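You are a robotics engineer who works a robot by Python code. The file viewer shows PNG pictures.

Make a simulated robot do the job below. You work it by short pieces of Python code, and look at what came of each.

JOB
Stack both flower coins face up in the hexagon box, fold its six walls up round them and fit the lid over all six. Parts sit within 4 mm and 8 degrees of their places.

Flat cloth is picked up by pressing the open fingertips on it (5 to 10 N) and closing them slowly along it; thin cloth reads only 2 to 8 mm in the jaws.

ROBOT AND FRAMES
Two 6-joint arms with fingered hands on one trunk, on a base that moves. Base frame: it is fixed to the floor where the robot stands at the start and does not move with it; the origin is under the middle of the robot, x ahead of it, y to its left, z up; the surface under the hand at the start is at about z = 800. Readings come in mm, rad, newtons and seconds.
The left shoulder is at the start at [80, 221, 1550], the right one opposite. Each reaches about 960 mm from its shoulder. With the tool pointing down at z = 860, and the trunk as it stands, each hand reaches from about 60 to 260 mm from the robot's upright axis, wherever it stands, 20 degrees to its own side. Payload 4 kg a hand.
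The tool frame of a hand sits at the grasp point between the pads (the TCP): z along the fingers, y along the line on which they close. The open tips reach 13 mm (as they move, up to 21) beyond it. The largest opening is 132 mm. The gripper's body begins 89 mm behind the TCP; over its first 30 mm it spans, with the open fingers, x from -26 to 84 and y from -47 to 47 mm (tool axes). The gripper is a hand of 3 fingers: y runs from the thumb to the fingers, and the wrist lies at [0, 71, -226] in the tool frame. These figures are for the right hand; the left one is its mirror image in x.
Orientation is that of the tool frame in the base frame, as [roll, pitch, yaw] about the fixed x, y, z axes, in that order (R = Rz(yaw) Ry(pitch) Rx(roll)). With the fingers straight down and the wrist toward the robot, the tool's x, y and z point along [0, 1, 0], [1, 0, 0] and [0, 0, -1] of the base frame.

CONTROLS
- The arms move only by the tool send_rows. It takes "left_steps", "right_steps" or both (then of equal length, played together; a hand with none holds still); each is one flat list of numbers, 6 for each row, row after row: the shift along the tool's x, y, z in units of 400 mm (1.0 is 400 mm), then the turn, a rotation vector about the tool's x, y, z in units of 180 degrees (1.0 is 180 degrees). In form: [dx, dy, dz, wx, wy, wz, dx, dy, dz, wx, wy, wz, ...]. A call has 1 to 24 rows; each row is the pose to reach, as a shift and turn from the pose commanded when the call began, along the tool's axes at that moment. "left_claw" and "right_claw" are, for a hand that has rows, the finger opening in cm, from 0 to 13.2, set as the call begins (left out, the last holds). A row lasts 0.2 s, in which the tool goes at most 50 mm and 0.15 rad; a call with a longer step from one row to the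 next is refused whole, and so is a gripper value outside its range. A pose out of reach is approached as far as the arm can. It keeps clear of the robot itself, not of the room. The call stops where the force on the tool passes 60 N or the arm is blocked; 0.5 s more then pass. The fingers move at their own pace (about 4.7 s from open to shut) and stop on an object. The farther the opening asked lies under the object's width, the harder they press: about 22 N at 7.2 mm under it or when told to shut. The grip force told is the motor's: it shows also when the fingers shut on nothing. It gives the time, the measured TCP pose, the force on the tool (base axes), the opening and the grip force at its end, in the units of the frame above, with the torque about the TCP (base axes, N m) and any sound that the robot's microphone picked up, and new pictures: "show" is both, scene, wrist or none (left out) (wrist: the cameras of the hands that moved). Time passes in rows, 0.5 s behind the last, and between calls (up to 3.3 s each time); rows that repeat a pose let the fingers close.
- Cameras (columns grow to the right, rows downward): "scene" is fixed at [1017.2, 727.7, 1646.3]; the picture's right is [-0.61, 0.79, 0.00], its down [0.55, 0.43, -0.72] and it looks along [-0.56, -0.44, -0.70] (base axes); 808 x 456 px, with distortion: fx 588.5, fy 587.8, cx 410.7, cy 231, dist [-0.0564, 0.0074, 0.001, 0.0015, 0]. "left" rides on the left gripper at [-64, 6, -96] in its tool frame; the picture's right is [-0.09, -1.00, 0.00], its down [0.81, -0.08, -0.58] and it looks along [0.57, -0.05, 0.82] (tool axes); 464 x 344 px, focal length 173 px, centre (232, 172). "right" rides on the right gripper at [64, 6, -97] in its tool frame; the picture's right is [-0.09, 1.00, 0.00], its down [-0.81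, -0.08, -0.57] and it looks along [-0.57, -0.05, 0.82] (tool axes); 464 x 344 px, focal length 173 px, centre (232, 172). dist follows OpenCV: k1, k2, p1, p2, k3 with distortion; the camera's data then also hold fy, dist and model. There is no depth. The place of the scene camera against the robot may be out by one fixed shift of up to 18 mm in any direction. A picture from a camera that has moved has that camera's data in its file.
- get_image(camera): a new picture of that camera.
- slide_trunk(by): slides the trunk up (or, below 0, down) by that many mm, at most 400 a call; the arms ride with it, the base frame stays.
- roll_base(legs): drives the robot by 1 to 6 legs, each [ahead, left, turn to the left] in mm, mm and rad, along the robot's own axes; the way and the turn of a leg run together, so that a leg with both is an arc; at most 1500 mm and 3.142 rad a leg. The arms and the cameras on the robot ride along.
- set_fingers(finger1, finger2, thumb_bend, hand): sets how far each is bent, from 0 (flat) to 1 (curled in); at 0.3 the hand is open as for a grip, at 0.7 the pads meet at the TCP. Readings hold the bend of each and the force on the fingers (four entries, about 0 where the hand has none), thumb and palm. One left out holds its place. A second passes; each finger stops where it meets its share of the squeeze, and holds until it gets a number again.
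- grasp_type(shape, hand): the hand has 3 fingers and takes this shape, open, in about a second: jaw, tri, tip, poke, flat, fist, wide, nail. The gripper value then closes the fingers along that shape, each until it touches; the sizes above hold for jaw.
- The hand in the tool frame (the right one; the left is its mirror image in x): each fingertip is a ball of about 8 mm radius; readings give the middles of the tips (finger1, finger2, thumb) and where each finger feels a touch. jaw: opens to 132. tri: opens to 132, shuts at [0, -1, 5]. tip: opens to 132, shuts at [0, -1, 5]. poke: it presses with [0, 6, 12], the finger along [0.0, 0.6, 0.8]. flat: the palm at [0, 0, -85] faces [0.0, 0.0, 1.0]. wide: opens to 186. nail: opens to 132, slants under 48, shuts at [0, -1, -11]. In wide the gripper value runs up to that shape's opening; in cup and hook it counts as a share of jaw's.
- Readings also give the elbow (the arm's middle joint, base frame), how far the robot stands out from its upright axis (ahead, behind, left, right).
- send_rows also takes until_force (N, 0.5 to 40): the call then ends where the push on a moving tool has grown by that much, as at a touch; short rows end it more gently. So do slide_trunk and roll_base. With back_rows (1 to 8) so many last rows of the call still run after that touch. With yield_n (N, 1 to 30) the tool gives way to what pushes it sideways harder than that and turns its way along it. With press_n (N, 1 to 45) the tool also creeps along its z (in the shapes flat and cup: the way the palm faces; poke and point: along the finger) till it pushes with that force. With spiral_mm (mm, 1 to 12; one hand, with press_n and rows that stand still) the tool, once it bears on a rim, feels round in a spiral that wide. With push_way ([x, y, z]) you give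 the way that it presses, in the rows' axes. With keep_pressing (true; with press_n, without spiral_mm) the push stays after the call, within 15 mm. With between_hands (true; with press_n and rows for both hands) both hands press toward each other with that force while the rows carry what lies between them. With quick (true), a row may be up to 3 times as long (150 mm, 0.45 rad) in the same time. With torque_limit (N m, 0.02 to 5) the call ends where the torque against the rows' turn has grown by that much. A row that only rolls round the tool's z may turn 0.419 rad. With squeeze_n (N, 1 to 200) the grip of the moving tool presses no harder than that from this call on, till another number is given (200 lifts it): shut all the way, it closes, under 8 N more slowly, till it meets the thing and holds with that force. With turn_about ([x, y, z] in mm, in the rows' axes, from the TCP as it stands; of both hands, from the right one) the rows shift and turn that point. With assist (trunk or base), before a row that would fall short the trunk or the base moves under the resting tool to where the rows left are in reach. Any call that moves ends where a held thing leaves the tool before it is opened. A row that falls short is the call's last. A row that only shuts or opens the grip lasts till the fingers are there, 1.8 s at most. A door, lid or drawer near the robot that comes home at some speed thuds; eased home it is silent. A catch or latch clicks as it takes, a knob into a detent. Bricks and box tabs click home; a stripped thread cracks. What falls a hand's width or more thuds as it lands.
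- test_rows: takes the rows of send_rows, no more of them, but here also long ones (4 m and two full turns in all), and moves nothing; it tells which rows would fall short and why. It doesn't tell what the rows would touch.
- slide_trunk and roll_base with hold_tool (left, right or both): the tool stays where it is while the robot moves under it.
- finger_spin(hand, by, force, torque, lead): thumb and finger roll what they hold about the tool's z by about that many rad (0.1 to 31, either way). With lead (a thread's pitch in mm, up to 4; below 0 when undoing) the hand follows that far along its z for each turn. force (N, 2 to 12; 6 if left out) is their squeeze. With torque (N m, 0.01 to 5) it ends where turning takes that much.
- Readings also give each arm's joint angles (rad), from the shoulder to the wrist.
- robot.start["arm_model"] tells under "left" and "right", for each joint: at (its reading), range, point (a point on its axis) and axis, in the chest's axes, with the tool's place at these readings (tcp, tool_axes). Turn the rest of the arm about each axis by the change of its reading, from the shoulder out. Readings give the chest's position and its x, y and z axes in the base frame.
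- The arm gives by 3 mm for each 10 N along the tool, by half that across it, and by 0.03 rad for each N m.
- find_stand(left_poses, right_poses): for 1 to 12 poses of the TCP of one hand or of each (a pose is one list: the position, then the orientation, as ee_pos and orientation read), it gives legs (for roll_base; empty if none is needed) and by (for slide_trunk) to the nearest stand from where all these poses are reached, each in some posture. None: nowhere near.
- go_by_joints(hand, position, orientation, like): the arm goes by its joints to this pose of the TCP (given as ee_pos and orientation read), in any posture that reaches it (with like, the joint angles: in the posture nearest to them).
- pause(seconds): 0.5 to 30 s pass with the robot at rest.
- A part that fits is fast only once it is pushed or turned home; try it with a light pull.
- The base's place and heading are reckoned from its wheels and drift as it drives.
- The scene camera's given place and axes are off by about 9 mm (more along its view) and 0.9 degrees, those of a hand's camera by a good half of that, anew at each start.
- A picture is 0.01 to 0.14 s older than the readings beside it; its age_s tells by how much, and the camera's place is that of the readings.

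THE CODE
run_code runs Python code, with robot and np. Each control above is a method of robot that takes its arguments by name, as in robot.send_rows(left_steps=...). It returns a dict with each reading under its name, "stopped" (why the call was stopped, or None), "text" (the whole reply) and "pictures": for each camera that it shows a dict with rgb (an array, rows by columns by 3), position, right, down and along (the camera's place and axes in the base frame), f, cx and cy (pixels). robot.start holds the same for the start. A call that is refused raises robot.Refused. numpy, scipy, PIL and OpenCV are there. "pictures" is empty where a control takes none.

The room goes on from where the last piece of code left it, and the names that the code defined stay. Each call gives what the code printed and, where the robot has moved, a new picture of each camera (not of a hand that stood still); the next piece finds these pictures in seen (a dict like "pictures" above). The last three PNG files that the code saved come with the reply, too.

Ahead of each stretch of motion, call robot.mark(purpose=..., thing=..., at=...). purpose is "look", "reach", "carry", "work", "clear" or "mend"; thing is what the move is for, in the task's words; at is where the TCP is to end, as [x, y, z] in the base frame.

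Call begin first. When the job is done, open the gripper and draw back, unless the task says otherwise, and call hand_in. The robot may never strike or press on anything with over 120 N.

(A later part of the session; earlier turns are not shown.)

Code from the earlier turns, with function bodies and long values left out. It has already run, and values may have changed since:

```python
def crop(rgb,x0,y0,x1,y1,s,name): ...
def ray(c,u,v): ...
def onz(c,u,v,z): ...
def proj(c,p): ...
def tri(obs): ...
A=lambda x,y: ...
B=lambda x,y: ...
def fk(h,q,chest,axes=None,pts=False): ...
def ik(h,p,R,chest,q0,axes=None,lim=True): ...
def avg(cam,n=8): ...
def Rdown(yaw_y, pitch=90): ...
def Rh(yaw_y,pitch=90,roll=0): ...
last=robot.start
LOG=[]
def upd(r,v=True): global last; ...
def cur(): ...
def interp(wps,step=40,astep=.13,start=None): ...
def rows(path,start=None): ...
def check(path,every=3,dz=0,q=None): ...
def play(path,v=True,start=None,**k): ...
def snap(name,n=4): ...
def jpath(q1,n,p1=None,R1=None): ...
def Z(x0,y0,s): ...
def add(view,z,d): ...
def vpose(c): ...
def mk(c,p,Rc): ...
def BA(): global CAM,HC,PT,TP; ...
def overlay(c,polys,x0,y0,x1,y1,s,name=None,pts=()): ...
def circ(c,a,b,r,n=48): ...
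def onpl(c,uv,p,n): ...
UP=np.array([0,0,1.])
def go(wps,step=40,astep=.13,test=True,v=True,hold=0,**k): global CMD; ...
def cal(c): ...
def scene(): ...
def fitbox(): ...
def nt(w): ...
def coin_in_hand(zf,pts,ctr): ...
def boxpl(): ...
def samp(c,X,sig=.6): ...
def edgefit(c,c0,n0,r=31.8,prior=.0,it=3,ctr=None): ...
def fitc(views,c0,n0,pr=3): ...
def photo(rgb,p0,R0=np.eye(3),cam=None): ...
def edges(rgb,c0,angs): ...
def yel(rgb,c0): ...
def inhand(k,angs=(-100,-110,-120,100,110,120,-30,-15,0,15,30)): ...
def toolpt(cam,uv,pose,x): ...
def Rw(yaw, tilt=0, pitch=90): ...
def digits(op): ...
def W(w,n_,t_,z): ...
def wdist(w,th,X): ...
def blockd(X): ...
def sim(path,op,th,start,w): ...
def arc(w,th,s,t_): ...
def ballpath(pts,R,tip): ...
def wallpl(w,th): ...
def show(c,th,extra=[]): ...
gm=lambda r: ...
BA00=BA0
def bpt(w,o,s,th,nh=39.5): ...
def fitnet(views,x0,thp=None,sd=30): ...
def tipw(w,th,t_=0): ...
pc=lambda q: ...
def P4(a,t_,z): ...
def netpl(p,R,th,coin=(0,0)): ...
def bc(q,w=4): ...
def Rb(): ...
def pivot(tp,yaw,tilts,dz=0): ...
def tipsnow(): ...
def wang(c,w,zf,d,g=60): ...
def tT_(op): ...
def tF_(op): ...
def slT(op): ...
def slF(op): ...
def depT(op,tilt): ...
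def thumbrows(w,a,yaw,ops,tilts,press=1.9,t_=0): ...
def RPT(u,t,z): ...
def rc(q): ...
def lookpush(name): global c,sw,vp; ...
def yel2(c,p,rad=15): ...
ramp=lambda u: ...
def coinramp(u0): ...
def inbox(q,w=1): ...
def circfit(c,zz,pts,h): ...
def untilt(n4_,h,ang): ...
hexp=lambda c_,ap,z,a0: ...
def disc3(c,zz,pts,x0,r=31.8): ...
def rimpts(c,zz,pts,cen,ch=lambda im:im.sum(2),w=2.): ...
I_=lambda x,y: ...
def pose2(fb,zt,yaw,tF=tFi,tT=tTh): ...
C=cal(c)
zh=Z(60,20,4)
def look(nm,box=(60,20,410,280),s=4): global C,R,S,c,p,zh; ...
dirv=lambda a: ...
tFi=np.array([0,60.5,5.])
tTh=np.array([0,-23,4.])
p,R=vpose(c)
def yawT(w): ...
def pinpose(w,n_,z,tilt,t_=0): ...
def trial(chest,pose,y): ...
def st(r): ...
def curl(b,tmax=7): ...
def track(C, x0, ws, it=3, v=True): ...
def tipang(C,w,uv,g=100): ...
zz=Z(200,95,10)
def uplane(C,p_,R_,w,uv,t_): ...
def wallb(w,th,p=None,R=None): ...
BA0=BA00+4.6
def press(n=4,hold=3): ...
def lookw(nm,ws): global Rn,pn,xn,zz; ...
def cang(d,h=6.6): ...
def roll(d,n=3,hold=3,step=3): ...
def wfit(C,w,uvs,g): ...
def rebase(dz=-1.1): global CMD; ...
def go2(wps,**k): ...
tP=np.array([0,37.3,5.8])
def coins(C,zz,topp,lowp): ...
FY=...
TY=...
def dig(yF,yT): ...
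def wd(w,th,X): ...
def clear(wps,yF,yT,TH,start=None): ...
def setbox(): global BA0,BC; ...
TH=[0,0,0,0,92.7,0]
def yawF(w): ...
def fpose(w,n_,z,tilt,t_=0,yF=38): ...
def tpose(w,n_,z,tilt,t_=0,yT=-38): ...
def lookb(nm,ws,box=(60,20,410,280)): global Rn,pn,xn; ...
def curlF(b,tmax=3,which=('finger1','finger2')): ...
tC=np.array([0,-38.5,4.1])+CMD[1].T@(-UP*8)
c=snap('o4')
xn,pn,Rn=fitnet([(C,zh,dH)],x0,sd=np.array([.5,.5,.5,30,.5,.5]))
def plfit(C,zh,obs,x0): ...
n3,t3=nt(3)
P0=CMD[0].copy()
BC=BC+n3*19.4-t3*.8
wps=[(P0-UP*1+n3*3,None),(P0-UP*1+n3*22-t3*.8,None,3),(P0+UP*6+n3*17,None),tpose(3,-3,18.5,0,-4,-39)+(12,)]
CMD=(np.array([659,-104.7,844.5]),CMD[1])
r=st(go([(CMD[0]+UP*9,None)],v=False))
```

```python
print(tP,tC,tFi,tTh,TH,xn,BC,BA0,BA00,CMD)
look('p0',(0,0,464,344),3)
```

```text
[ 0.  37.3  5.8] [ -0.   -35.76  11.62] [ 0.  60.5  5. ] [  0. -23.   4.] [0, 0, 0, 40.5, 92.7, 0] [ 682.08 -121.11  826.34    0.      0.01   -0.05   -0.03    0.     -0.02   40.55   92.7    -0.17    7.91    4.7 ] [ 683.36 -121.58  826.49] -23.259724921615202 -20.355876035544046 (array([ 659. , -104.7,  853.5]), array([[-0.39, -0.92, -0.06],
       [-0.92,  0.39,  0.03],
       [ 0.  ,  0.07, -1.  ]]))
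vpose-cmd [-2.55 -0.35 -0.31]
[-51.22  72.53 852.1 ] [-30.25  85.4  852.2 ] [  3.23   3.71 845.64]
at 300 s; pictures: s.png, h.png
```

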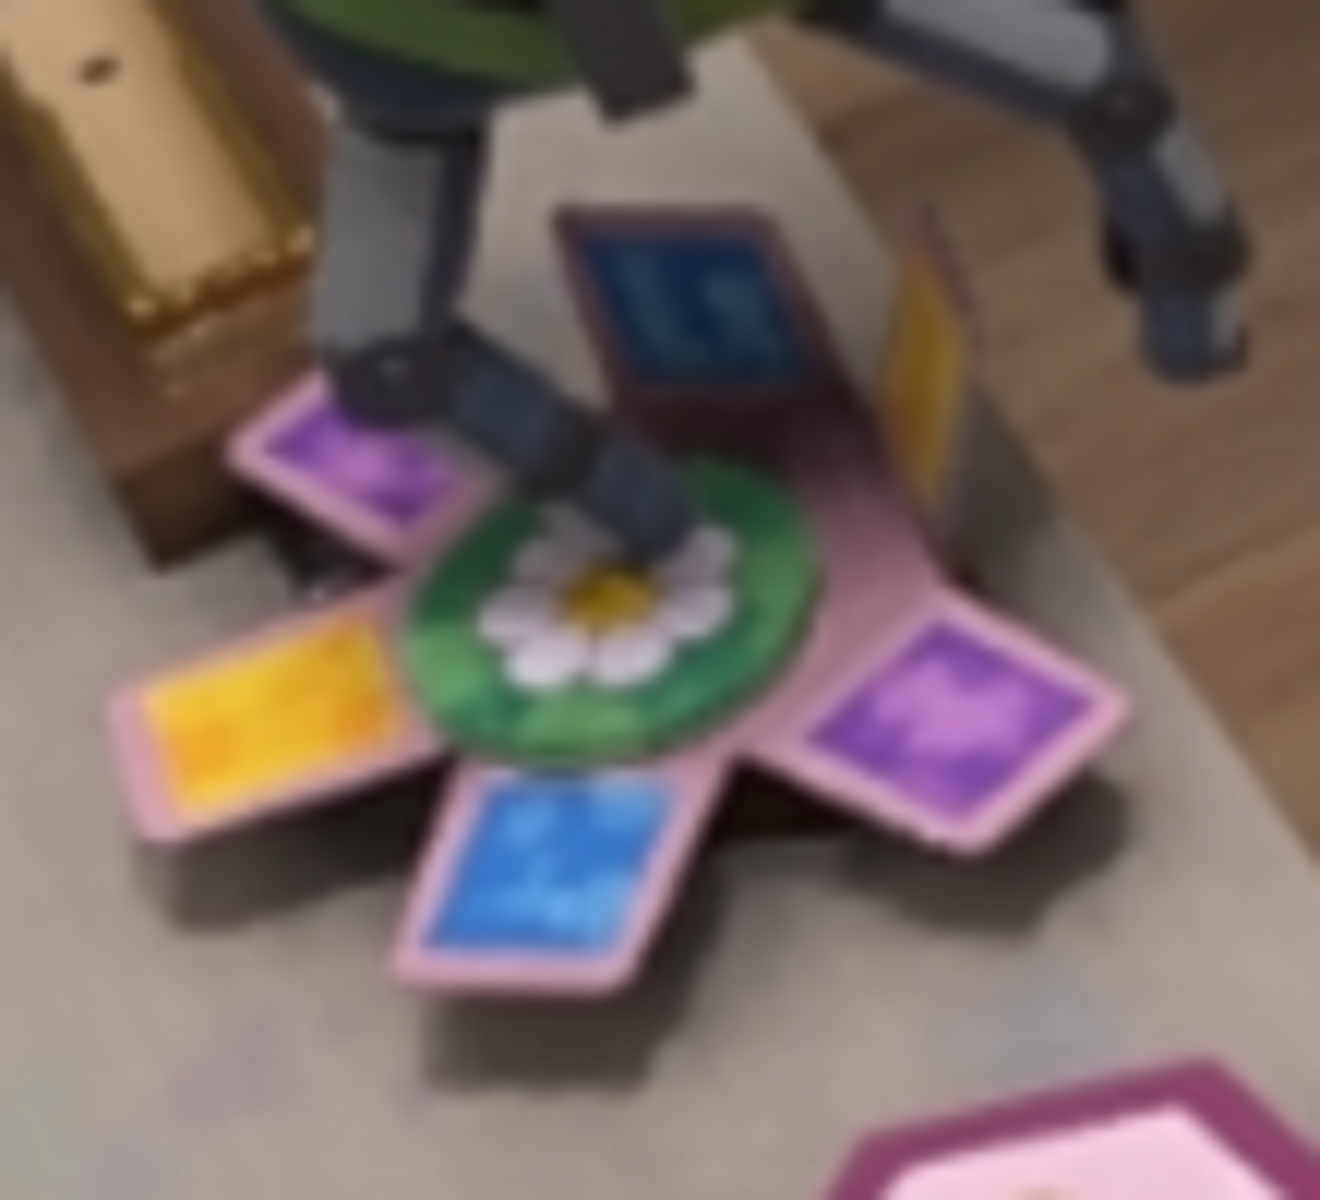

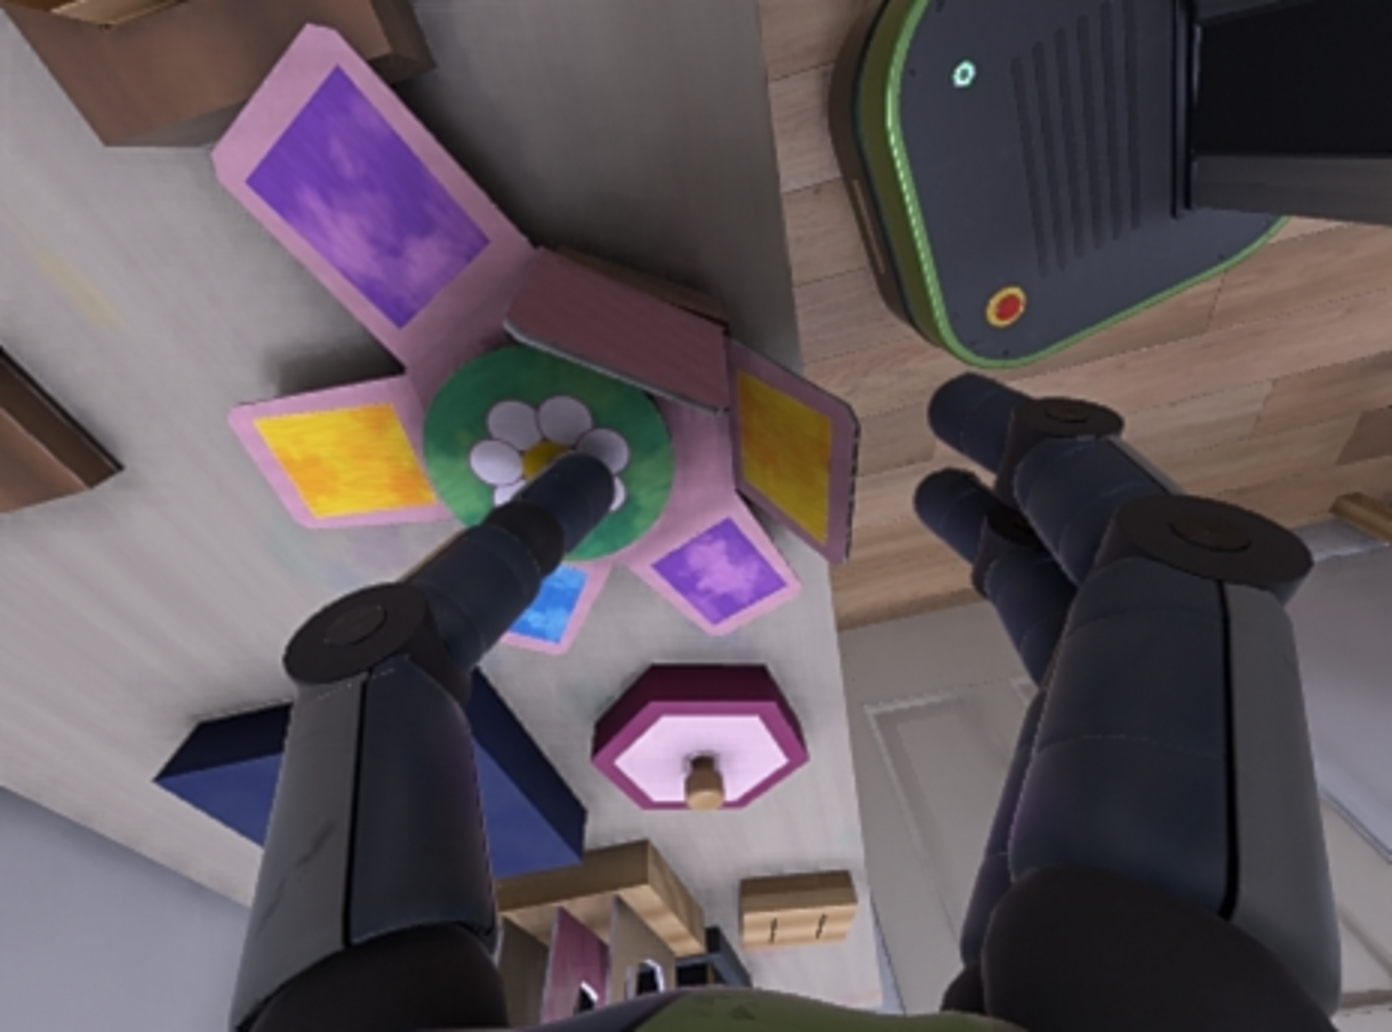

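```python
xn,pn,Rn=track(C,xn,[0,2,5],4);setbox();BC[2]=pn[2]
print(wang(C,3,zh,{(1,1):(831,418),(1,-1):(828,542)}))
for r in LOG[-75:]:
    print(r['time'],r['stopped'] and r['stopped'][:20],'F',r['right_finger forces'],'bend',r['right_bend'],'z',r['right_ee_pos'],r.get('right_force'),r.get('right_still pressing with'))
print(FY,TY)
```

```text
, 0.38, 0.62] z [661.3, -125.2, 842.8] None None
163.5 None F [0.0, 0.0, 0.0, 0.1, 0.0, 0.0] bend [0.37, 0.38, 0.62] z [665.6, -124.0, 859.2] None None
164.3 None F [0.0, 0.0, 0.0, 0.0, 0.0, 0.1] bend [0.37, 0.38, 0.62] z [665.1, -123.9, 875.8] None None
165.7 None F [0.0, 0.0, 0.1, 0.0, 0.0, 0.1] bend [0.51, 0.51, 0.38] z [665.6, -123.7, 876.1] None None
167.8 None F [0.0, 0.0, 0.0, 0.1, 0.1, 0.0] bend [0.51, 0.51, 0.37] z [656.5, -134.3, 876.2] None None
169.8 None F [0.0, 0.1, 0.0, 0.0, 0.0, 0.0] bend [0.51, 0.51, 0.37] z [658.0, -136.7, 855.0] None None
170.5 None F [0.0, 0.0, 0.0, 0.0, 0.1, 0.1] bend [0.51, 0.51, 0.37] z [651.6, -140.2, 853.6] None None
171.8 None F [4.0, 0.9, 0.0, 0.1, 0.0, 0.1] bend [0.51, 0.51, 0.37] z [653.1, -139.3, 849.5] None 5
173.0 None F [2.0, 1.7, 0.0, 0.0, 0.1, 0.1] bend [0.5, 0.5, 0.58] z [652.9, -140.1, 849.3] None None
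173.5 None F [1.9, 1.6, 0.1, 0.1, 0.1, 0.1] bend [0.5, 0.5, 0.59] z [652.8, -140.1, 849.1] None None
174.1 None F [1.7, 1.4, 0.1, 0.1, 0.0, 0.0] bend [0.5, 0.5, 0.59] z [652.8, -140.1, 849.0] None None
174.6 None F [1.8, 1.5, 0.0, 0.1, 0.1, 0.1] bend [0.5, 0.5, 0.59] z [652.8, -140.1, 848.9] None None
175.2 None F [5.0, 1.1, 0.0, 0.0, 0.3, 0.0] bend [0.51, 0.52, 0.66] z [654.5, -139.4, 849.6] None None
175.7 None F [0.1, 4.2, 0.1, 0.0, 0.5, 0.0] bend [0.51, 0.51, 0.7] z [652.1, -142.5, 848.6] None None
177.5 None F [1.6, 2.4, 0.0, 0.0, 0.3, 0.0] bend [0.5, 0.52, 0.69] z [653.6, -139.2, 849.2] None None
178.0 None F [6.5, 0.2, 0.1, 0.1, 0.4, 0.1] bend [0.51, 0.52, 0.7] z [653.8, -140.5, 850.5] None None
178.5 None F [5.2, 0.1, 0.0, 0.0, 0.3, 0.0] bend [0.52, 0.51, 0.77] z [654.7, -139.9, 849.0] None None
179.1 None F [3.4, 1.4, 0.0, 0.0, 0.4, 0.0] bend [0.52, 0.51, 0.73] z [654.7, -140.0, 848.9] None None
180.1 None F [4.1, 0.3, 0.0, 0.1, 0.3, 0.0] bend [0.53, 0.51, 0.73] z [654.6, -140.0, 848.7] None None
181.1 None F [0.5, 5.1, 0.1, 0.0, 0.3, 0.0] bend [0.53, 0.52, 0.73] z [654.9, -139.8, 849.1] None None
182.2 None F [0.1, 5.9, 0.1, 0.0, 0.3, 0.0] bend [0.53, 0.51, 0.72] z [655.0, -139.8, 849.1] None None
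183.2 None F [2.3, 3.7, 0.0, 0.0, 0.3, 0.0] bend [0.53, 0.52, 0.7] z [654.9, -139.9, 849.3] None None
185.7 None F [2.1, 1.7, 0.1, 0.1, 0.1, 0.0] bend [0.53, 0.52, 0.63] z [654.4, -140.8, 848.9] None None
186.2 None F [2.6, 1.9, 0.0, 0.0, 0.0, 0.0] bend [0.53, 0.52, 0.63] z [654.5, -140.8, 849.1] None None
186.7 None F [2.5, 2.3, 0.1, 0.0, 0.2, 0.1] bend [0.53, 0.52, 0.63] z [654.5, -140.7, 849.3] None None
187.2 None F [2.8, 2.6, 0.0, 0.0, 0.2, 0.0] bend [0.53, 0.52, 0.63] z [654.6, -140.7, 849.4] None None
187.7 None F [2.9, 3.0, 0.0, 0.0, 0.3, 0.0] bend [0.53, 0.52, 0.63] z [654.2, -139.3, 850.3] None None
188.2 None F [1.8, 4.0, 0.0, 0.1, 0.1, 0.1] bend [0.53, 0.52, 0.63] z [654.2, -139.2, 850.4] None None
188.8 None F [0.9, 5.2, 0.1, 0.0, 0.1, 0.0] bend [0.53, 0.52, 0.56] z [654.3, -139.1, 850.5] None None
189.3 None F [0.3, 6.0, 0.0, 0.0, 0.0, 0.0] bend [0.53, 0.52, 0.53] z [654.4, -139.1, 850.6] None None
190.2 stopped in row 3 (ri F [0.0, 0.0, 0.0, 0.0, 0.0, 0.1] bend [0.53, 0.51, 0.52] z [657.2, -134.0, 854.4] None None
191.3 None F [0.0, 2.4, 0.0, 0.0, 0.1, 0.0] bend [0.53, 0.52, 0.52] z [658.7, -134.8, 851.1] None 4
192.2 None F [0.0, 2.6, 0.0, 0.0, 0.4, 0.0] bend [0.53, 0.52, 0.66] z [658.7, -134.8, 850.9] None None
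192.8 None F [0.1, 2.8, 0.0, 0.0, 0.2, 0.1] bend [0.53, 0.52, 0.67] z [658.7, -134.8, 850.9] None None
193.8 None F [0.1, 2.6, 0.1, 0.1, 0.2, 0.0] bend [0.53, 0.52, 0.77] z [658.7, -134.8, 850.9] None None
195.3 None F [0.0, 2.7, 0.1, 0.0, 0.0, 0.1] bend [0.53, 0.52, 0.52] z [658.7, -134.8, 850.9] None None
196.7 None F [0.0, 2.8, 0.0, 0.0, 0.2, 0.2] bend [0.53, 0.52, 0.76] z [658.7, -134.8, 850.9] None None
208.7 None F [0.1, 2.6, 0.1, 0.0, 0.3, 0.0] bend [0.53, 0.52, 0.77] z [658.7, -134.8, 850.9] None None
209.9 None F [0.0, 2.6, 0.0, 0.0, 0.0, 0.0] bend [0.53, 0.52, 0.52] z [658.7, -134.8, 850.9] None None
211.0 None F [0.0, 2.8, 0.0, 0.0, 0.2, 0.0] bend [0.53, 0.52, 0.75] z [658.7, -134.8, 850.9] None None
241.1 None F [0.1, 2.7, 0.0, 0.0, 0.3, 0.0] bend [0.53, 0.52, 0.75] z [658.7, -134.8, 850.9] None None
242.2 None F [0.1, 2.8, 0.0, 0.0, 0.1, 0.1] bend [0.53, 0.52, 0.52] z [658.7, -134.8, 850.9] None None
243.4 None F [0.0, 2.7, 0.0, 0.0, 0.2, 0.0] bend [0.53, 0.52, 0.75] z [658.7, -134.8, 850.9] None None
245.3 None F [0.1, 2.2, 0.1, 0.1, 0.6, 0.0] bend [0.53, 0.52, 0.72] z [656.0, -136.4, 845.0] None 3
251.4 None F [0.0, 2.0, 0.0, 0.0, 0.3, 0.0] bend [0.53, 0.52, 0.78] z [656.2, -136.0, 844.9] None 3
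252.7 None F [0.1, 3.7, 0.0, 0.0, 0.0, 0.0] bend [0.53, 0.52, 0.5] z [656.0, -136.2, 844.6] None None
253.2 None F [0.1, 3.8, 0.1, 0.1, 0.0, 0.0] bend [0.53, 0.52, 0.5] z [656.0, -136.2, 844.6] None None
253.7 None F [0.0, 3.9, 0.0, 0.0, 0.1, 0.0] bend [0.53, 0.52, 0.5] z [656.0, -136.2, 844.6] None None
254.2 None F [0.0, 3.9, 0.1, 0.0, 0.0, 0.1] bend [0.53, 0.52, 0.5] z [656.0, -136.2, 844.6] None None
254.8 None F [0.0, 3.8, 0.0, 0.0, 0.1, 0.0] bend [0.53, 0.52, 0.5] z [656.0, -136.2, 844.6] None None
256.1 None F [0.0, 0.1, 0.1, 0.1, 0.1, 0.0] bend [0.53, 0.51, 0.51] z [666.8, -130.6, 851.7] None None
257.2 None F [0.0, 4.0, 0.0, 0.0, 0.0, 0.1] bend [0.53, 0.52, 0.51] z [667.4, -131.0, 850.2] None 4
258.3 None F [0.0, 3.9, 0.0, 0.0, 0.4, 0.1] bend [0.53, 0.52, 0.75] z [667.3, -131.2, 850.2] None None
259.9 None F [0.0, 0.8, 0.1, 0.0, 2.3, 0.1] bend [0.53, 0.52, 0.74] z [664.7, -131.0, 847.6] None 5.5
266.3 None F [0.0, 3.5, 0.1, 0.1, 1.0, 0.1] bend [0.52, 0.51, 0.78] z [665.2, -132.3, 846.2] None 5.5
267.6 None F [1.5, 4.3, 0.1, 0.1, 0.0, 0.0] bend [0.53, 0.51, 0.53] z [665.4, -132.2, 845.7] None None
268.5 stopped in row 3 (ri F [0.0, 0.0, 0.0, 0.0, 0.0, 0.0] bend [0.52, 0.51, 0.53] z [667.0, -135.9, 853.5] None None
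272.7 None F [0.0, 0.0, 0.0, 0.1, 0.1, 0.0] bend [0.53, 0.51, 0.52] z [621.5, -97.2, 850.8] None None
274.3 None F [0.0, 0.0, 0.1, 0.0, 0.0, 0.1] bend [0.53, 0.51, 0.52] z [626.0, -97.3, 833.4] None None
275.8 None F [0.0, 0.0, 0.1, 0.0, 3.7, 0.0] bend [0.53, 0.51, 0.51] z [626.3, -96.7, 828.9] None 4
277.2 None F [0.5, 0.5, 0.0, 0.0, 4.7, 0.1] bend [0.82, 0.82, 0.53] z [626.9, -96.6, 831.0] None None
280.5 None F [0.1, 0.1, 0.0, 0.0, 0.0, 0.0] bend [0.8, 0.8, 0.51] z [628.0, -97.1, 841.0] None 4
282.6 None F [0.2, 0.0, 0.1, 0.0, 3.9, 0.1] bend [0.8, 0.8, 0.53] z [628.3, -97.6, 838.9] None 4
284.2 None F [0.0, 0.1, 0.0, 0.0, 0.2, 0.0] bend [0.4, 0.4, 0.48] z [627.5, -96.6, 837.8] None None
284.7 None F [0.1, 0.0, 0.1, 0.0, 7.4, 0.1] bend [0.32, 0.32, 0.55] z [628.7, -97.9, 841.4] None None
285.6 None F [0.0, 0.0, 0.1, 0.1, 0.1, 0.1] bend [0.32, 0.32, 0.49] z [627.3, -97.2, 842.6] None None
288.7 None F [0.1, 0.0, 0.1, 0.0, 0.0, 0.0] bend [0.32, 0.32, 0.52] z [648.5, -102.5, 848.8] None None
290.1 None F [0.0, 0.1, 0.1, 0.0, 0.1, 0.0] bend [0.32, 0.32, 0.52] z [657.2, -104.9, 847.9] None None
291.7 None F [0.0, 0.0, 0.0, 0.1, 5.7, 0.1] bend [0.32, 0.32, 0.48] z [657.9, -105.0, 846.2] None 8
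293.2 None F [0.6, 0.4, 0.0, 0.0, 4.4, 0.0] bend [0.65, 0.65, 0.48] z [657.3, -103.7, 846.2] None None
293.7 None F [0.8, 0.0, 0.1, 0.1, 9.2, 0.0] bend [0.74, 0.74, 0.43] z [659.3, -105.1, 849.4] None None
294.3 None F [0.0, 0.5, 0.1, 0.1, 8.6, 0.0] bend [0.66, 0.69, 0.58] z [661.1, -104.7, 848.1] None None
299.5 None F [0.0, 0.1, 0.0, 0.1, 3.3, 0.1] bend [0.41, 0.41, 0.59] z [658.0, -104.4, 847.8] None None
300.4 None F [0.1, 0.0, 0.0, 0.1, 0.0, 0.1] bend [0.4, 0.4, 0.6] z [657.7, -105.9, 853.1] None None
[[ -7.   -7.   15.   -9.   36.  -36. ]
 [  8.8   5.   28.   -6.   45.  -40. ]
 [ 30.7   5.   44.1 -12.3  51.7 -45.9]
 [ 36.4   5.   49.5 -13.   53.4 -46.6]
 [ 46.4   5.   55.8 -15.   55.3 -47.6]
 [ 51.    5.   58.5 -15.7  56.8 -49.5]
 [ 74.    5.   68.2 -17.   55.5 -50. ]] [[-75.2   4.2 -58.  -50. ]
 [-64.    4.  -61.  -52. ]
 [-42.4   4.2 -58.5 -50. ]
 [-31.5   4.2 -54.  -47. ]
 [-22.    4.  -49.  -45. ]
 [ -3.6   3.  -38.  -42. ]
 [  2.   -1.  -36.  -41. ]]
at 300 s; pictures: none, as the robot has not moved
```

```python
a3=wang(C,3,zh,{(1,1):(831,418),(1,-1):(828,542)});print(a3,BC,BA0)
xn[9]=a3[0];TH[3]=a3[0]
D=sorted({(r['right_bend'][0],)+tuple(r['right_fingertips'][0][1:]) for r in LOG[-170:] if 'right_bend' in r})
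import itertools
for k,g in itertools.groupby(D,lambda x:x[0]):
    g=np.array(list(g));print(k,len(g),g[:,1:].mean(0),g[:,1:].std(0))
D=sorted({(r['right_bend'][2],)+tuple(r['right_fingertips'][2][1:]) for r in LOG[-170:] if 'right_bend' in r})
for k,g in itertools.groupby(D,lambda x:x[0]):
    g=np.array(list(g));print('T',k,len(g),g[:,1:].mean(0),g[:,1:].std(0))
print(last['text'])
```

```text
(np.float64(66.0), array([ 1.1,  1.1, -0.2,  1.6])) [ 682.01 -121.11  826.35] -22.9729276586869
0.3 2 [74.05  4.9 ] [0.55 0.3 ]
0.32 3 [70.9   5.63] [0.94 0.26]
0.34 3 [67.7  5.1] [0.22 0.37]
0.37 1 [62.2  4.3] [0. 0.]
0.38 3 [61.53  4.8 ] [0.48 0.45]
0.39 1 [59.8  4.9] [0. 0.]
0.4 3 [56.83  5.97] [0.17 1.23]
0.41 1 [55.4  6.1] [0. 0.]
0.44 1 [50.9  5. ] [0. 0.]
0.46 2 [47.6  4.9] [1.2 0.3]
0.47 4 [46.68  5.08] [0.49 0.29]
0.49 1 [42.7  5.9] [0. 0.]
0.5 3 [41.33  4.23] [0.76 0.33]
0.51 6 [39.95  5.13] [0.77 0.97]
0.52 5 [37.7  5.8] [0.71 0.5 ]
0.53 5 [36.66  6.2 ] [0.6 0.3]
0.55 1 [32.9  4.8] [0. 0.]
0.56 1 [31.   5.1] [0. 0.]
0.57 1 [30.2  5.5] [0. 0.]
0.59 1 [25.9  5. ] [0. 0.]
0.6 1 [24.1  5.1] [0. 0.]
0.63 3 [18.87  5.23] [0.54 1.27]
0.65 2 [16.15  5.85] [0.75 0.45]
0.66 1 [13.2  7.1] [0. 0.]
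0.69 1 [8.8 5.2] [0. 0.]
0.73 1 [ 5.2 -3.2] [0. 0.]
0.74 1 [0.6 3.1] [0. 0.]
0.75 1 [-2.5 -2.7] [0. 0.]
0.79 1 [-5.9 -6.6] [0. 0.]
0.8 1 [-8.2 -8.2] [0. 0.]
0.82 1 [-10.9 -12. ] [0. 0.]
T 0.26 2 [-75.55   4.3 ] [0.85 0.2 ]
T 0.27 1 [-76.4   4.1] [0. 0.]
T 0.3 1 [-75.5   4.6] [0. 0.]
T 0.33 2 [-69.45   4.25] [0.35 0.85]
T 0.34 2 [-66.3    4.75] [3.5  1.35]
T 0.37 1 [-63.9   4.5] [0. 0.]
T 0.38 1 [-62.1   4.6] [0. 0.]
T 0.43 1 [-46.5   5.9] [0. 0.]
T 0.44 1 [-51.6   4.8] [0. 0.]
T 0.46 3 [-48.07   4.23] [0.19 0.21]
T 0.47 2 [-47.9   3.8] [0.3 0. ]
T 0.48 3 [-39.93   2.57] [1.56 0.21]
T 0.49 2 [-41.1    3.35] [1.8  0.75]
T 0.5 3 [-41.87   4.3 ] [0.62 0.36]
T 0.51 4 [-39.92   4.08] [0.95 0.55]
T 0.52 8 [-38.35   4.04] [0.84 0.21]
T 0.53 7 [-37.84   4.53] [0.99 0.57]
T 0.54 1 [-40.3   6.4] [0. 0.]
T 0.55 4 [-35.52   5.17] [1.5  0.84]
T 0.56 7 [-32.83   4.17] [1.69 0.78]
T 0.58 2 [-33.5   5.8] [0.7 0.2]
T 0.59 3 [-31.7    5.83] [1.31 0.47]
T 0.6 2 [-28.8    4.85] [1.3  0.65]
T 0.61 2 [-23.85   3.5 ] [1.45 0.3 ]
T 0.62 3 [-22.1   3.6] [0.57 0.28]
T 0.63 6 [-20.55   4.18] [0.54 0.32]
T 0.64 1 [-20.8   4.1] [0. 0.]
T 0.66 2 [-16.45   4.7 ] [1.35 1.2 ]
T 0.67 1 [-15.1   3.5] [0. 0.]
T 0.69 1 [-6.5  1.8] [0. 0.]
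T 0.7 3 [-5.87  3.23] [2.58 0.58]
T 0.72 2 [-2.85  2.05] [3.25 1.05]
T 0.73 3 [-4.    2.07] [0.5  0.31]
T 0.74 1 [-4.3  1.7] [0. 0.]
T 0.75 4 [-1.25  0.17] [1.17 0.29]
T 0.76 1 [ 0.8 -0.8] [0. 0.]
T 0.77 3 [-1.    0.13] [2.71 0.4 ]
T 0.78 2 [ 1.3  -1.25] [1.1  0.35]
time: 300.4
left_ee_pos: [473.7, 789.5, 1036.8]
left_orientation: [-3.139, 0.002, 1.567]
left_ft_force: [-0.1, 0.2, -0.1]
left_torque: [0.0, -0.02, 0.03]
left_opening: 132.1
left_gripper_force: 0.0
left_shape: jaw
left_bend: [0.3, 0.3, 0.3]
left_finger forces: [0.0, 0.0, 0.0, 0.1, 0.0, 0.1]
left_fingertips: [[-11.9, 74.2, 4.9], [11.7, 73.9, 5.3], [-0.7, -74.8, 3.7]]
left_joint angles: [1.038, 0.571, 0.0, 1.079, -0.644, -1.967, -1.197]
left_elbow: [366.8, 493.8, 1272.2]
right_ee_pos: [657.7, -105.9, 853.1]
right_orientation: [3.073, 0.003, -1.974]
right_ft_force: [-0.7, -0.4, 0.8]
right_torque: [0.01, 0.04, -0.01]
right_opening: 73.1
right_gripper_force: 0.1
right_shape: fingers
right_bend: [0.4, 0.4, 0.6]
right_finger forces: [0.1, 0.0, 0.0, 0.1, 0.0, 0.1]
right_fingertips: [[12.5, 57.0, 5.0], [-12.1, 57.6, 5.0], [0.0, -30.1, 5.5]]
right_joint angles: [-0.183, 0.003, 0.0, 1.354, -0.438, -0.857, -2.353]
right_elbow: [283.9, -146.4, 1194.1]
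right joints allow a turn about the tool's z of: [5.585, -0.349]
trunk travel left (down, up): [-821.0, 19.0]
robot x, y, heading: [164.9, 68.1, 0.002]
stands out: [560.0, 290.0, 773.0, 302.0]
chest position: [168.1, 71.6, 1569.6]
chest axes: [[1.0, -0.0037, -0.0018], [0.0037, 1.0, -0.0014], [0.0018, 0.0014, 1.0]]
at 300 s; pictures: none, as the robot has not moved
```

```python
rebase(0)
w1=tpose(3,-17,17.0,-2,-5)
clear([w1],38,-38,TH)
robot.mark(purpose='reach',thing='wall of the hexagon box',at=w1[0].tolist())
r=st(go([w1+(3,)],v=False,hold=2,right_claw=6.0));print(r['right_shape'])
r=press(4)
r=st(upd(robot.pause(seconds=.5),False))
lookb('p1',[0,2,5])
for tp in c['tips']:print(bc(p+R@tp,3))
```

```text
0 walls [18.5 21.8 20.3  3.1 19.2 29.3] block 76 table 34.5 coin 2.9
  read-cmd [0.12 0.47 0.83] [ 0.14  0.04 -0.13]
301.8 F [0.0, 0.1, 0.0, 0.0, 0.0, 0.1] mean [0.07, -0.12, 0.16] bend [0.52, 0.52, 0.51] thumb [0.6, -39.2, 4.0] f1 [11.6, 37.8, 5.3] z [664.9, -107.9, 849.6] None None
jaw
  read-cmd [ 1.72 -0.63 -2.17] [ 0.11 -0.32 -0.19]
302.8 F [0.0, 0.0, 0.0, 0.0, 3.6, 0.0] mean [-0.14, -0.29, 0.51] bend [0.52, 0.52, 0.51] thumb [0.6, -39.2, 4.0] f1 [11.6, 37.8, 5.3] z [666.5, -109.0, 846.6] 4 None
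303.3 F [0.0, 0.0, 0.0, 0.0, 5.8, 0.1] mean [-0.19, -0.12, 4.86] bend [0.52, 0.52, 0.52] thumb [0.6, -39.2, 4.0] f1 [11.6, 37.8, 5.3] z [666.9, -109.2, 846.8] 4 None
vpose-cmd [ 1.69 -0.16 -2.39]
[-33.84  46.45 842.1 ] [-13.04  58.81 842.27] [ 14.2  -14.73 841.29] box [ 682.39 -121.44  826.56] rot [ 0.12  0.51 -2.56] n 108 mad 0.1
[ 57.15   6.09 842.1 ]
[ 57.45 -18.11 842.27]
[-19.86  -4.94 841.29]
at 303 s; pictures: scene, right, s.png, h.png
```

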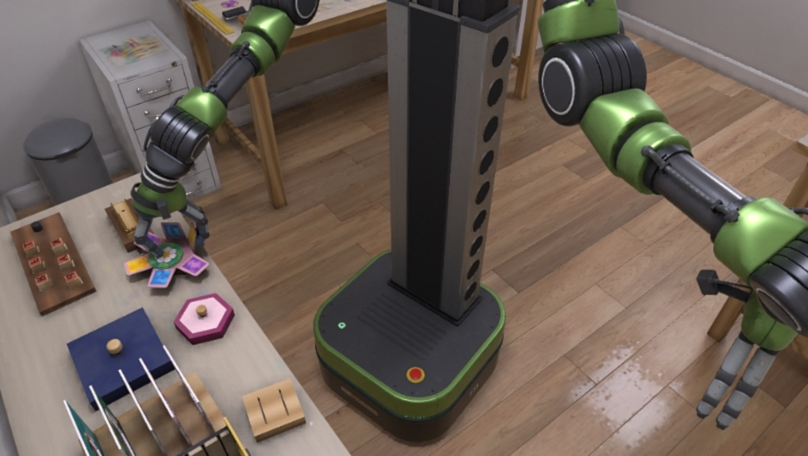

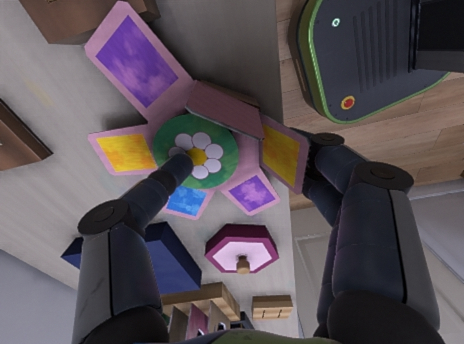

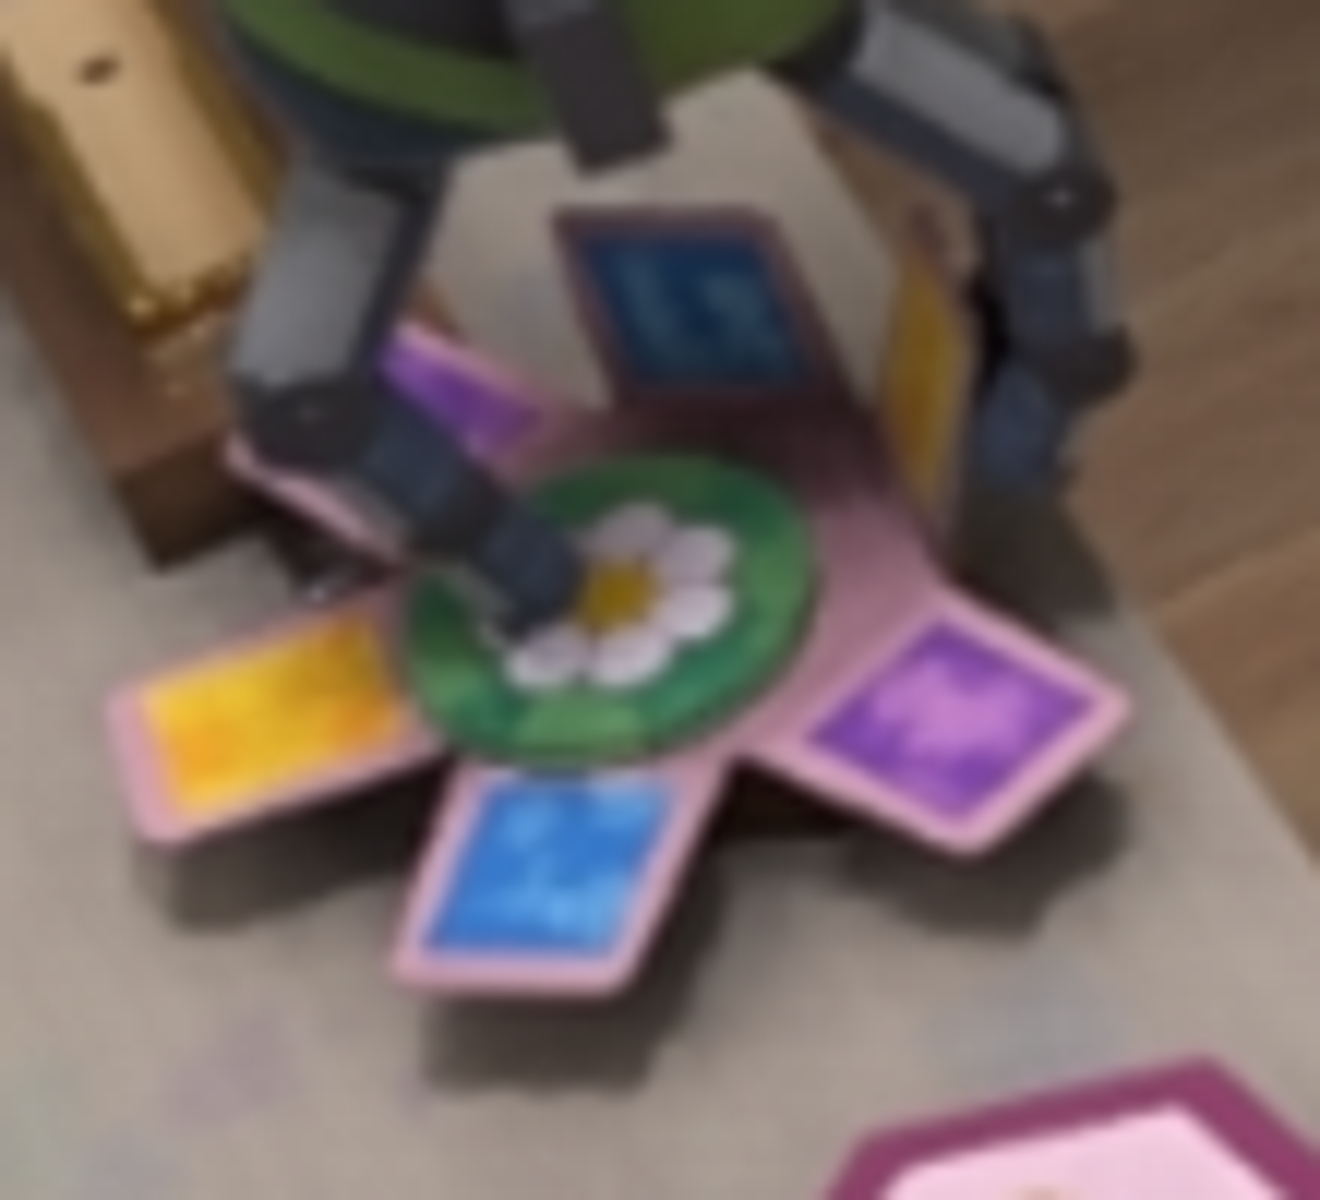

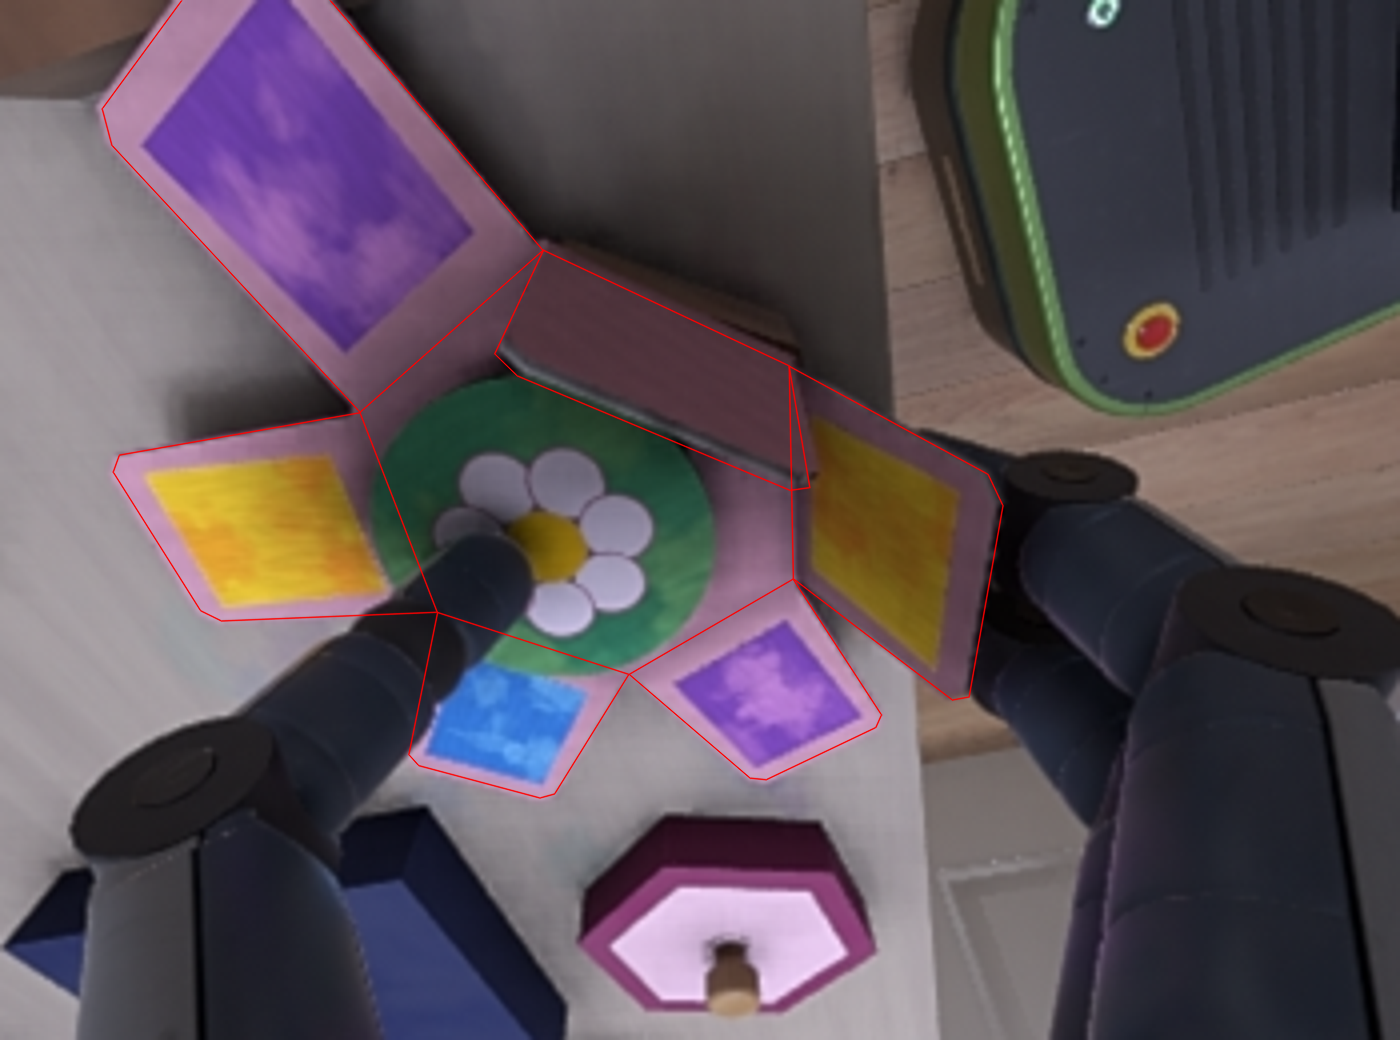

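```python
robot.mark(purpose='work',thing='wall of the hexagon box',at=CMD[0].tolist())
r=curlF(.69)
for i in range(2): r=st(upd(robot.pause(seconds=.5),False))
lookw('p2',[0,2,5])
for tp in c['tips']:print(bc(p+R@tp,3))
```

```text
304.7 F [0.0, 0.6, 0.0, 0.0, 4.9, 0.0] mean [-0.44, -0.23, 5.55] bend [0.73, 0.72, 0.52] thumb [0.6, -39.2, 4.0] f1 [12.4, 2.3, 3.1] z [666.4, -108.7, 847.0] None None
305.3 F [0.6, 0.0, 0.0, 0.0, 5.0, 0.0] mean [-0.96, -0.41, 5.58] bend [0.7, 0.67, 0.52] thumb [0.6, -39.2, 4.0] f1 [12.0, 8.8, 5.0] z [666.5, -108.7, 847.0] None None
305.8 F [0.8, 0.3, 0.0, 0.0, 4.5, 0.0] mean [-0.44, 0.31, 5.75] bend [0.67, 0.68, 0.52] thumb [0.6, -39.2, 4.0] f1 [12.4, 12.2, 7.2] z [666.5, -108.7, 847.0] None None
306.3 F [0.5, 0.1, 0.0, 0.0, 5.2, 0.0] mean [-0.36, -0.15, 5.83] bend [0.72, 0.69, 0.52] thumb [0.6, -39.2, 4.0] f1 [11.5, 3.9, 3.2] z [666.5, -108.7, 847.0] None None
vpose-cmd [ 1.67 -0.03 -1.99]
[-16.71  17.23 843.65] [  0.56  34.52 841.89] [ 14.24 -14.63 841.69] box [ 682.93 -121.69  826.82] rot [ 0.09  0.56 -2.61] n 96 mad 0.1
[ 23.28   5.86 843.65]
[ 29.61 -17.75 841.89]
[-19.79  -5.01 841.69]
at 306 s; pictures: scene, right, s.png, h.png
```

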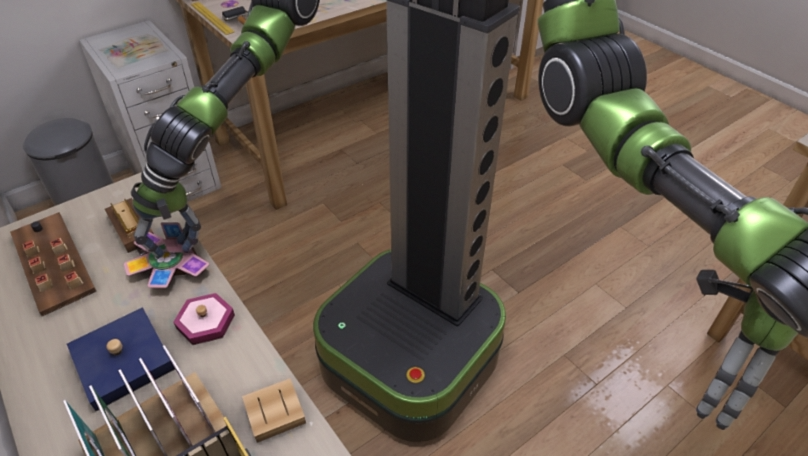

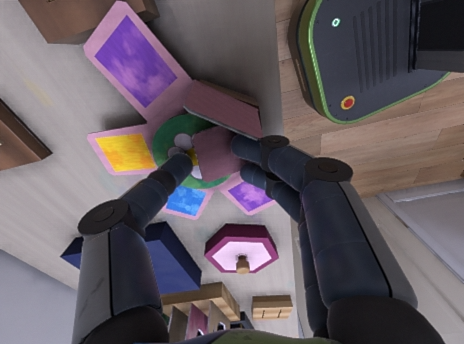

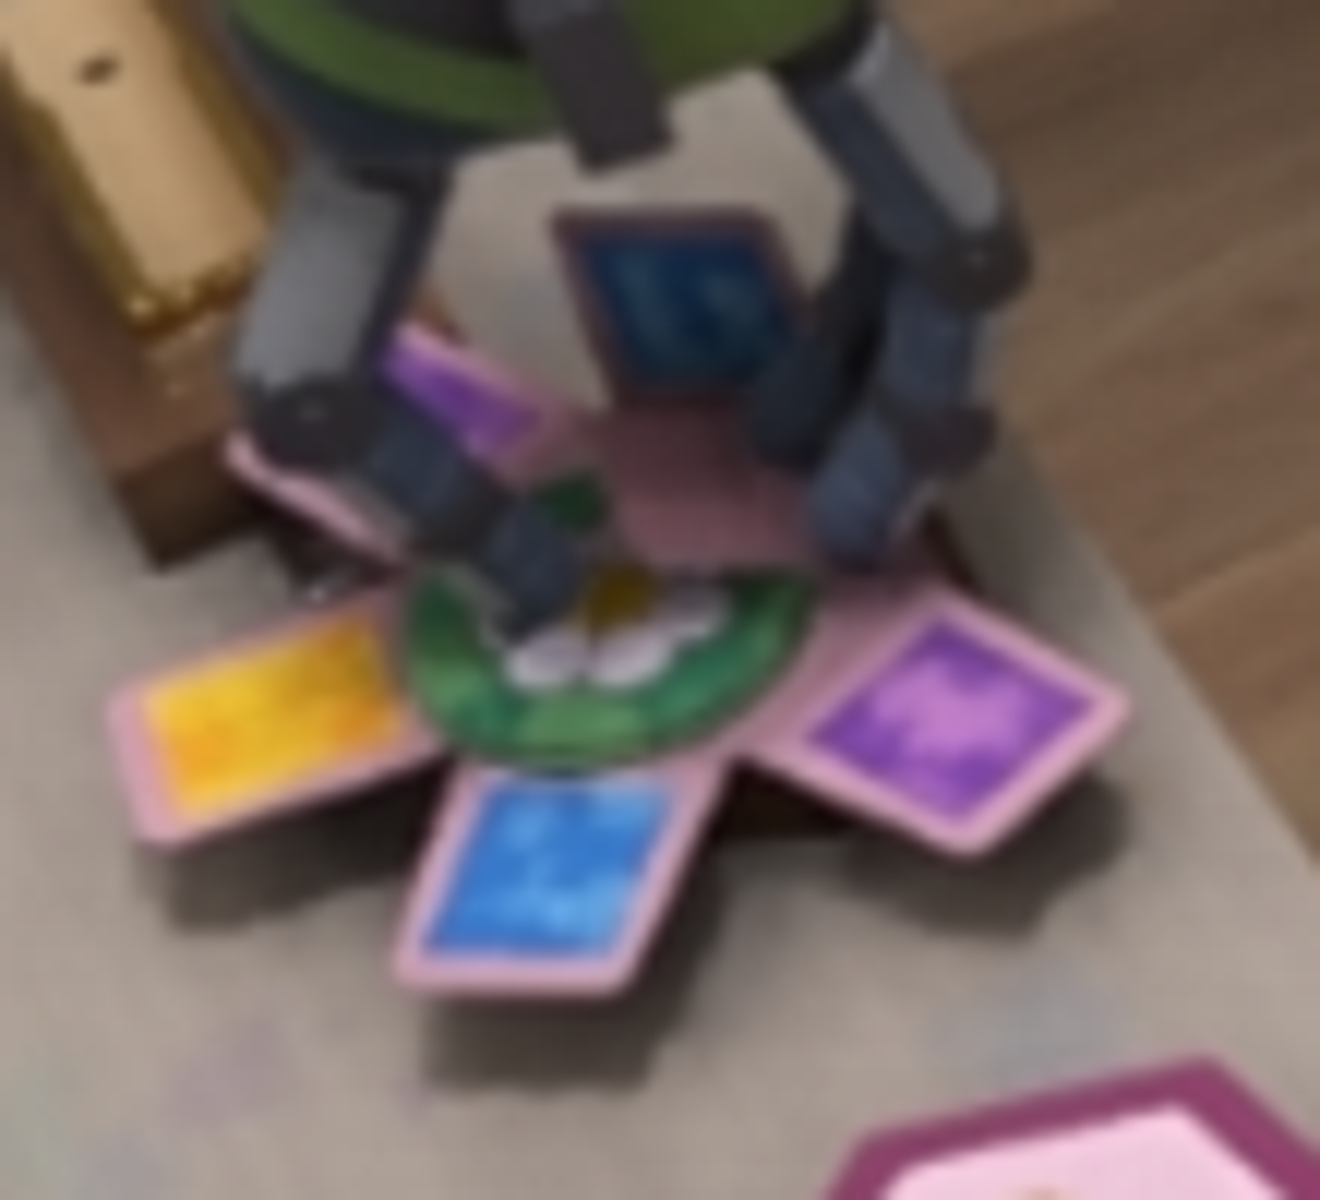

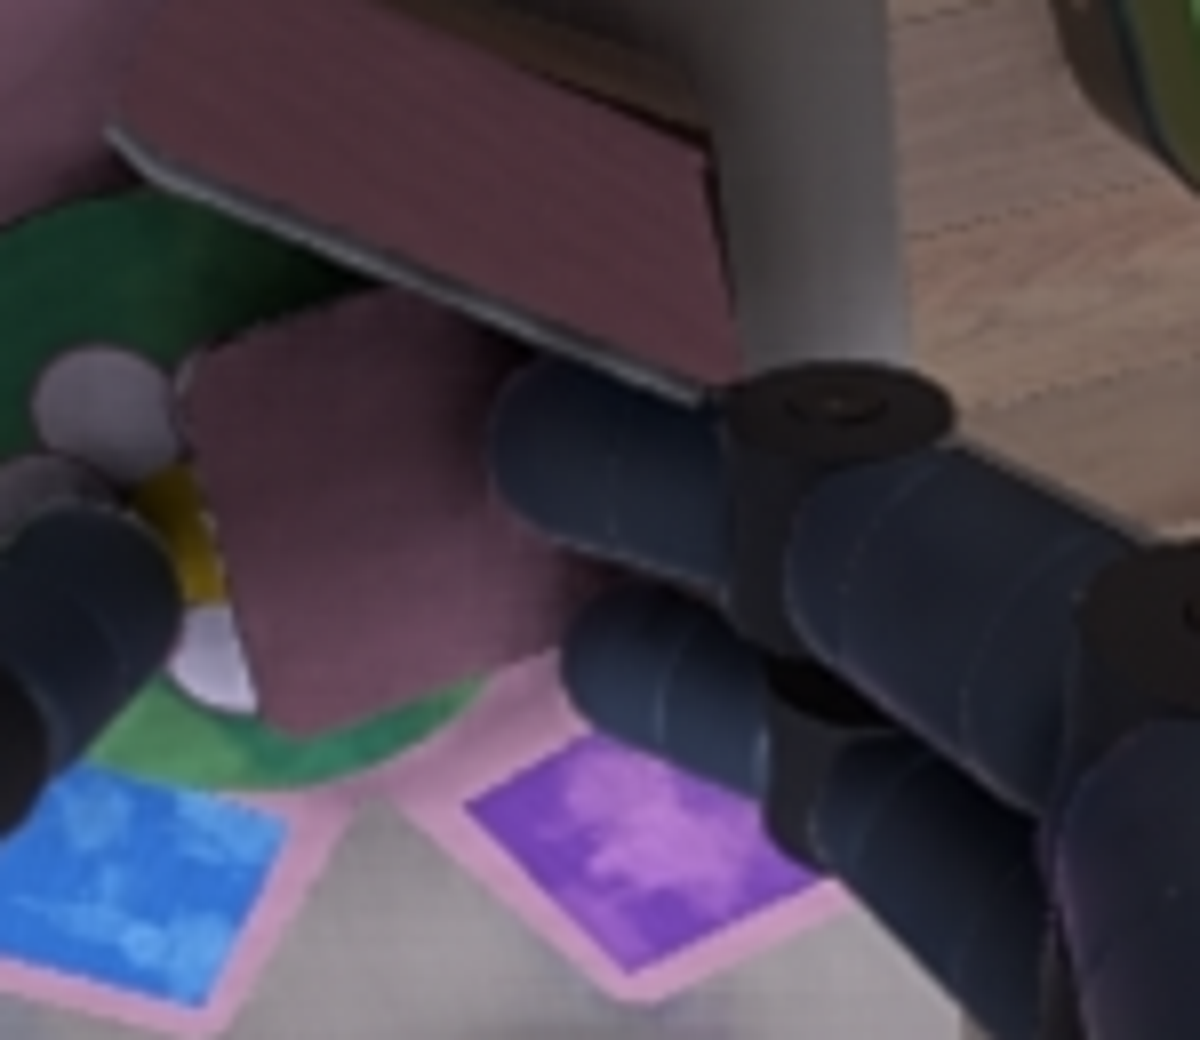

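```python
print(wfit(C,3,[zz(222,580),zz(255,700),zz(185,430),zz(400,708),zz(300,315)],150))
for i in range(2): r=st(upd(robot.pause(seconds=1.5),False))
lookw('p3',[0,2,5])
```

```text
(np.float64(148.2), array([0.8, 1. , 1. , 0.9, 1.3]))
307.8 F [0.1, 0.6, 0.1, 0.1, 5.2, 0.0] mean [-0.37, -0.1, 5.75] bend [0.68, 0.7, 0.52] thumb [0.6, -39.2, 4.0] f1 [11.8, 9.5, 5.8] z [666.5, -108.7, 847.0] None None
309.4 F [0.0, 0.6, 0.0, 0.1, 5.0, 0.0] mean [-0.07, -0.01, 5.81] bend [0.67, 0.69, 0.52] thumb [0.6, -39.2, 4.0] f1 [12.3, 12.4, 7.0] z [666.6, -108.7, 847.0] None None
vpose-cmd [ 1.76 -0.02 -1.99]
[-21.62  24.24 840.09] [  0.17  34.88 842.51] [ 14.32 -14.67 841.69] box [ 683.04 -121.68  826.78] rot [ 0.05  0.55 -2.64] n 96 mad 0.1
at 309 s; pictures: scene, right, s.png, h.png
```

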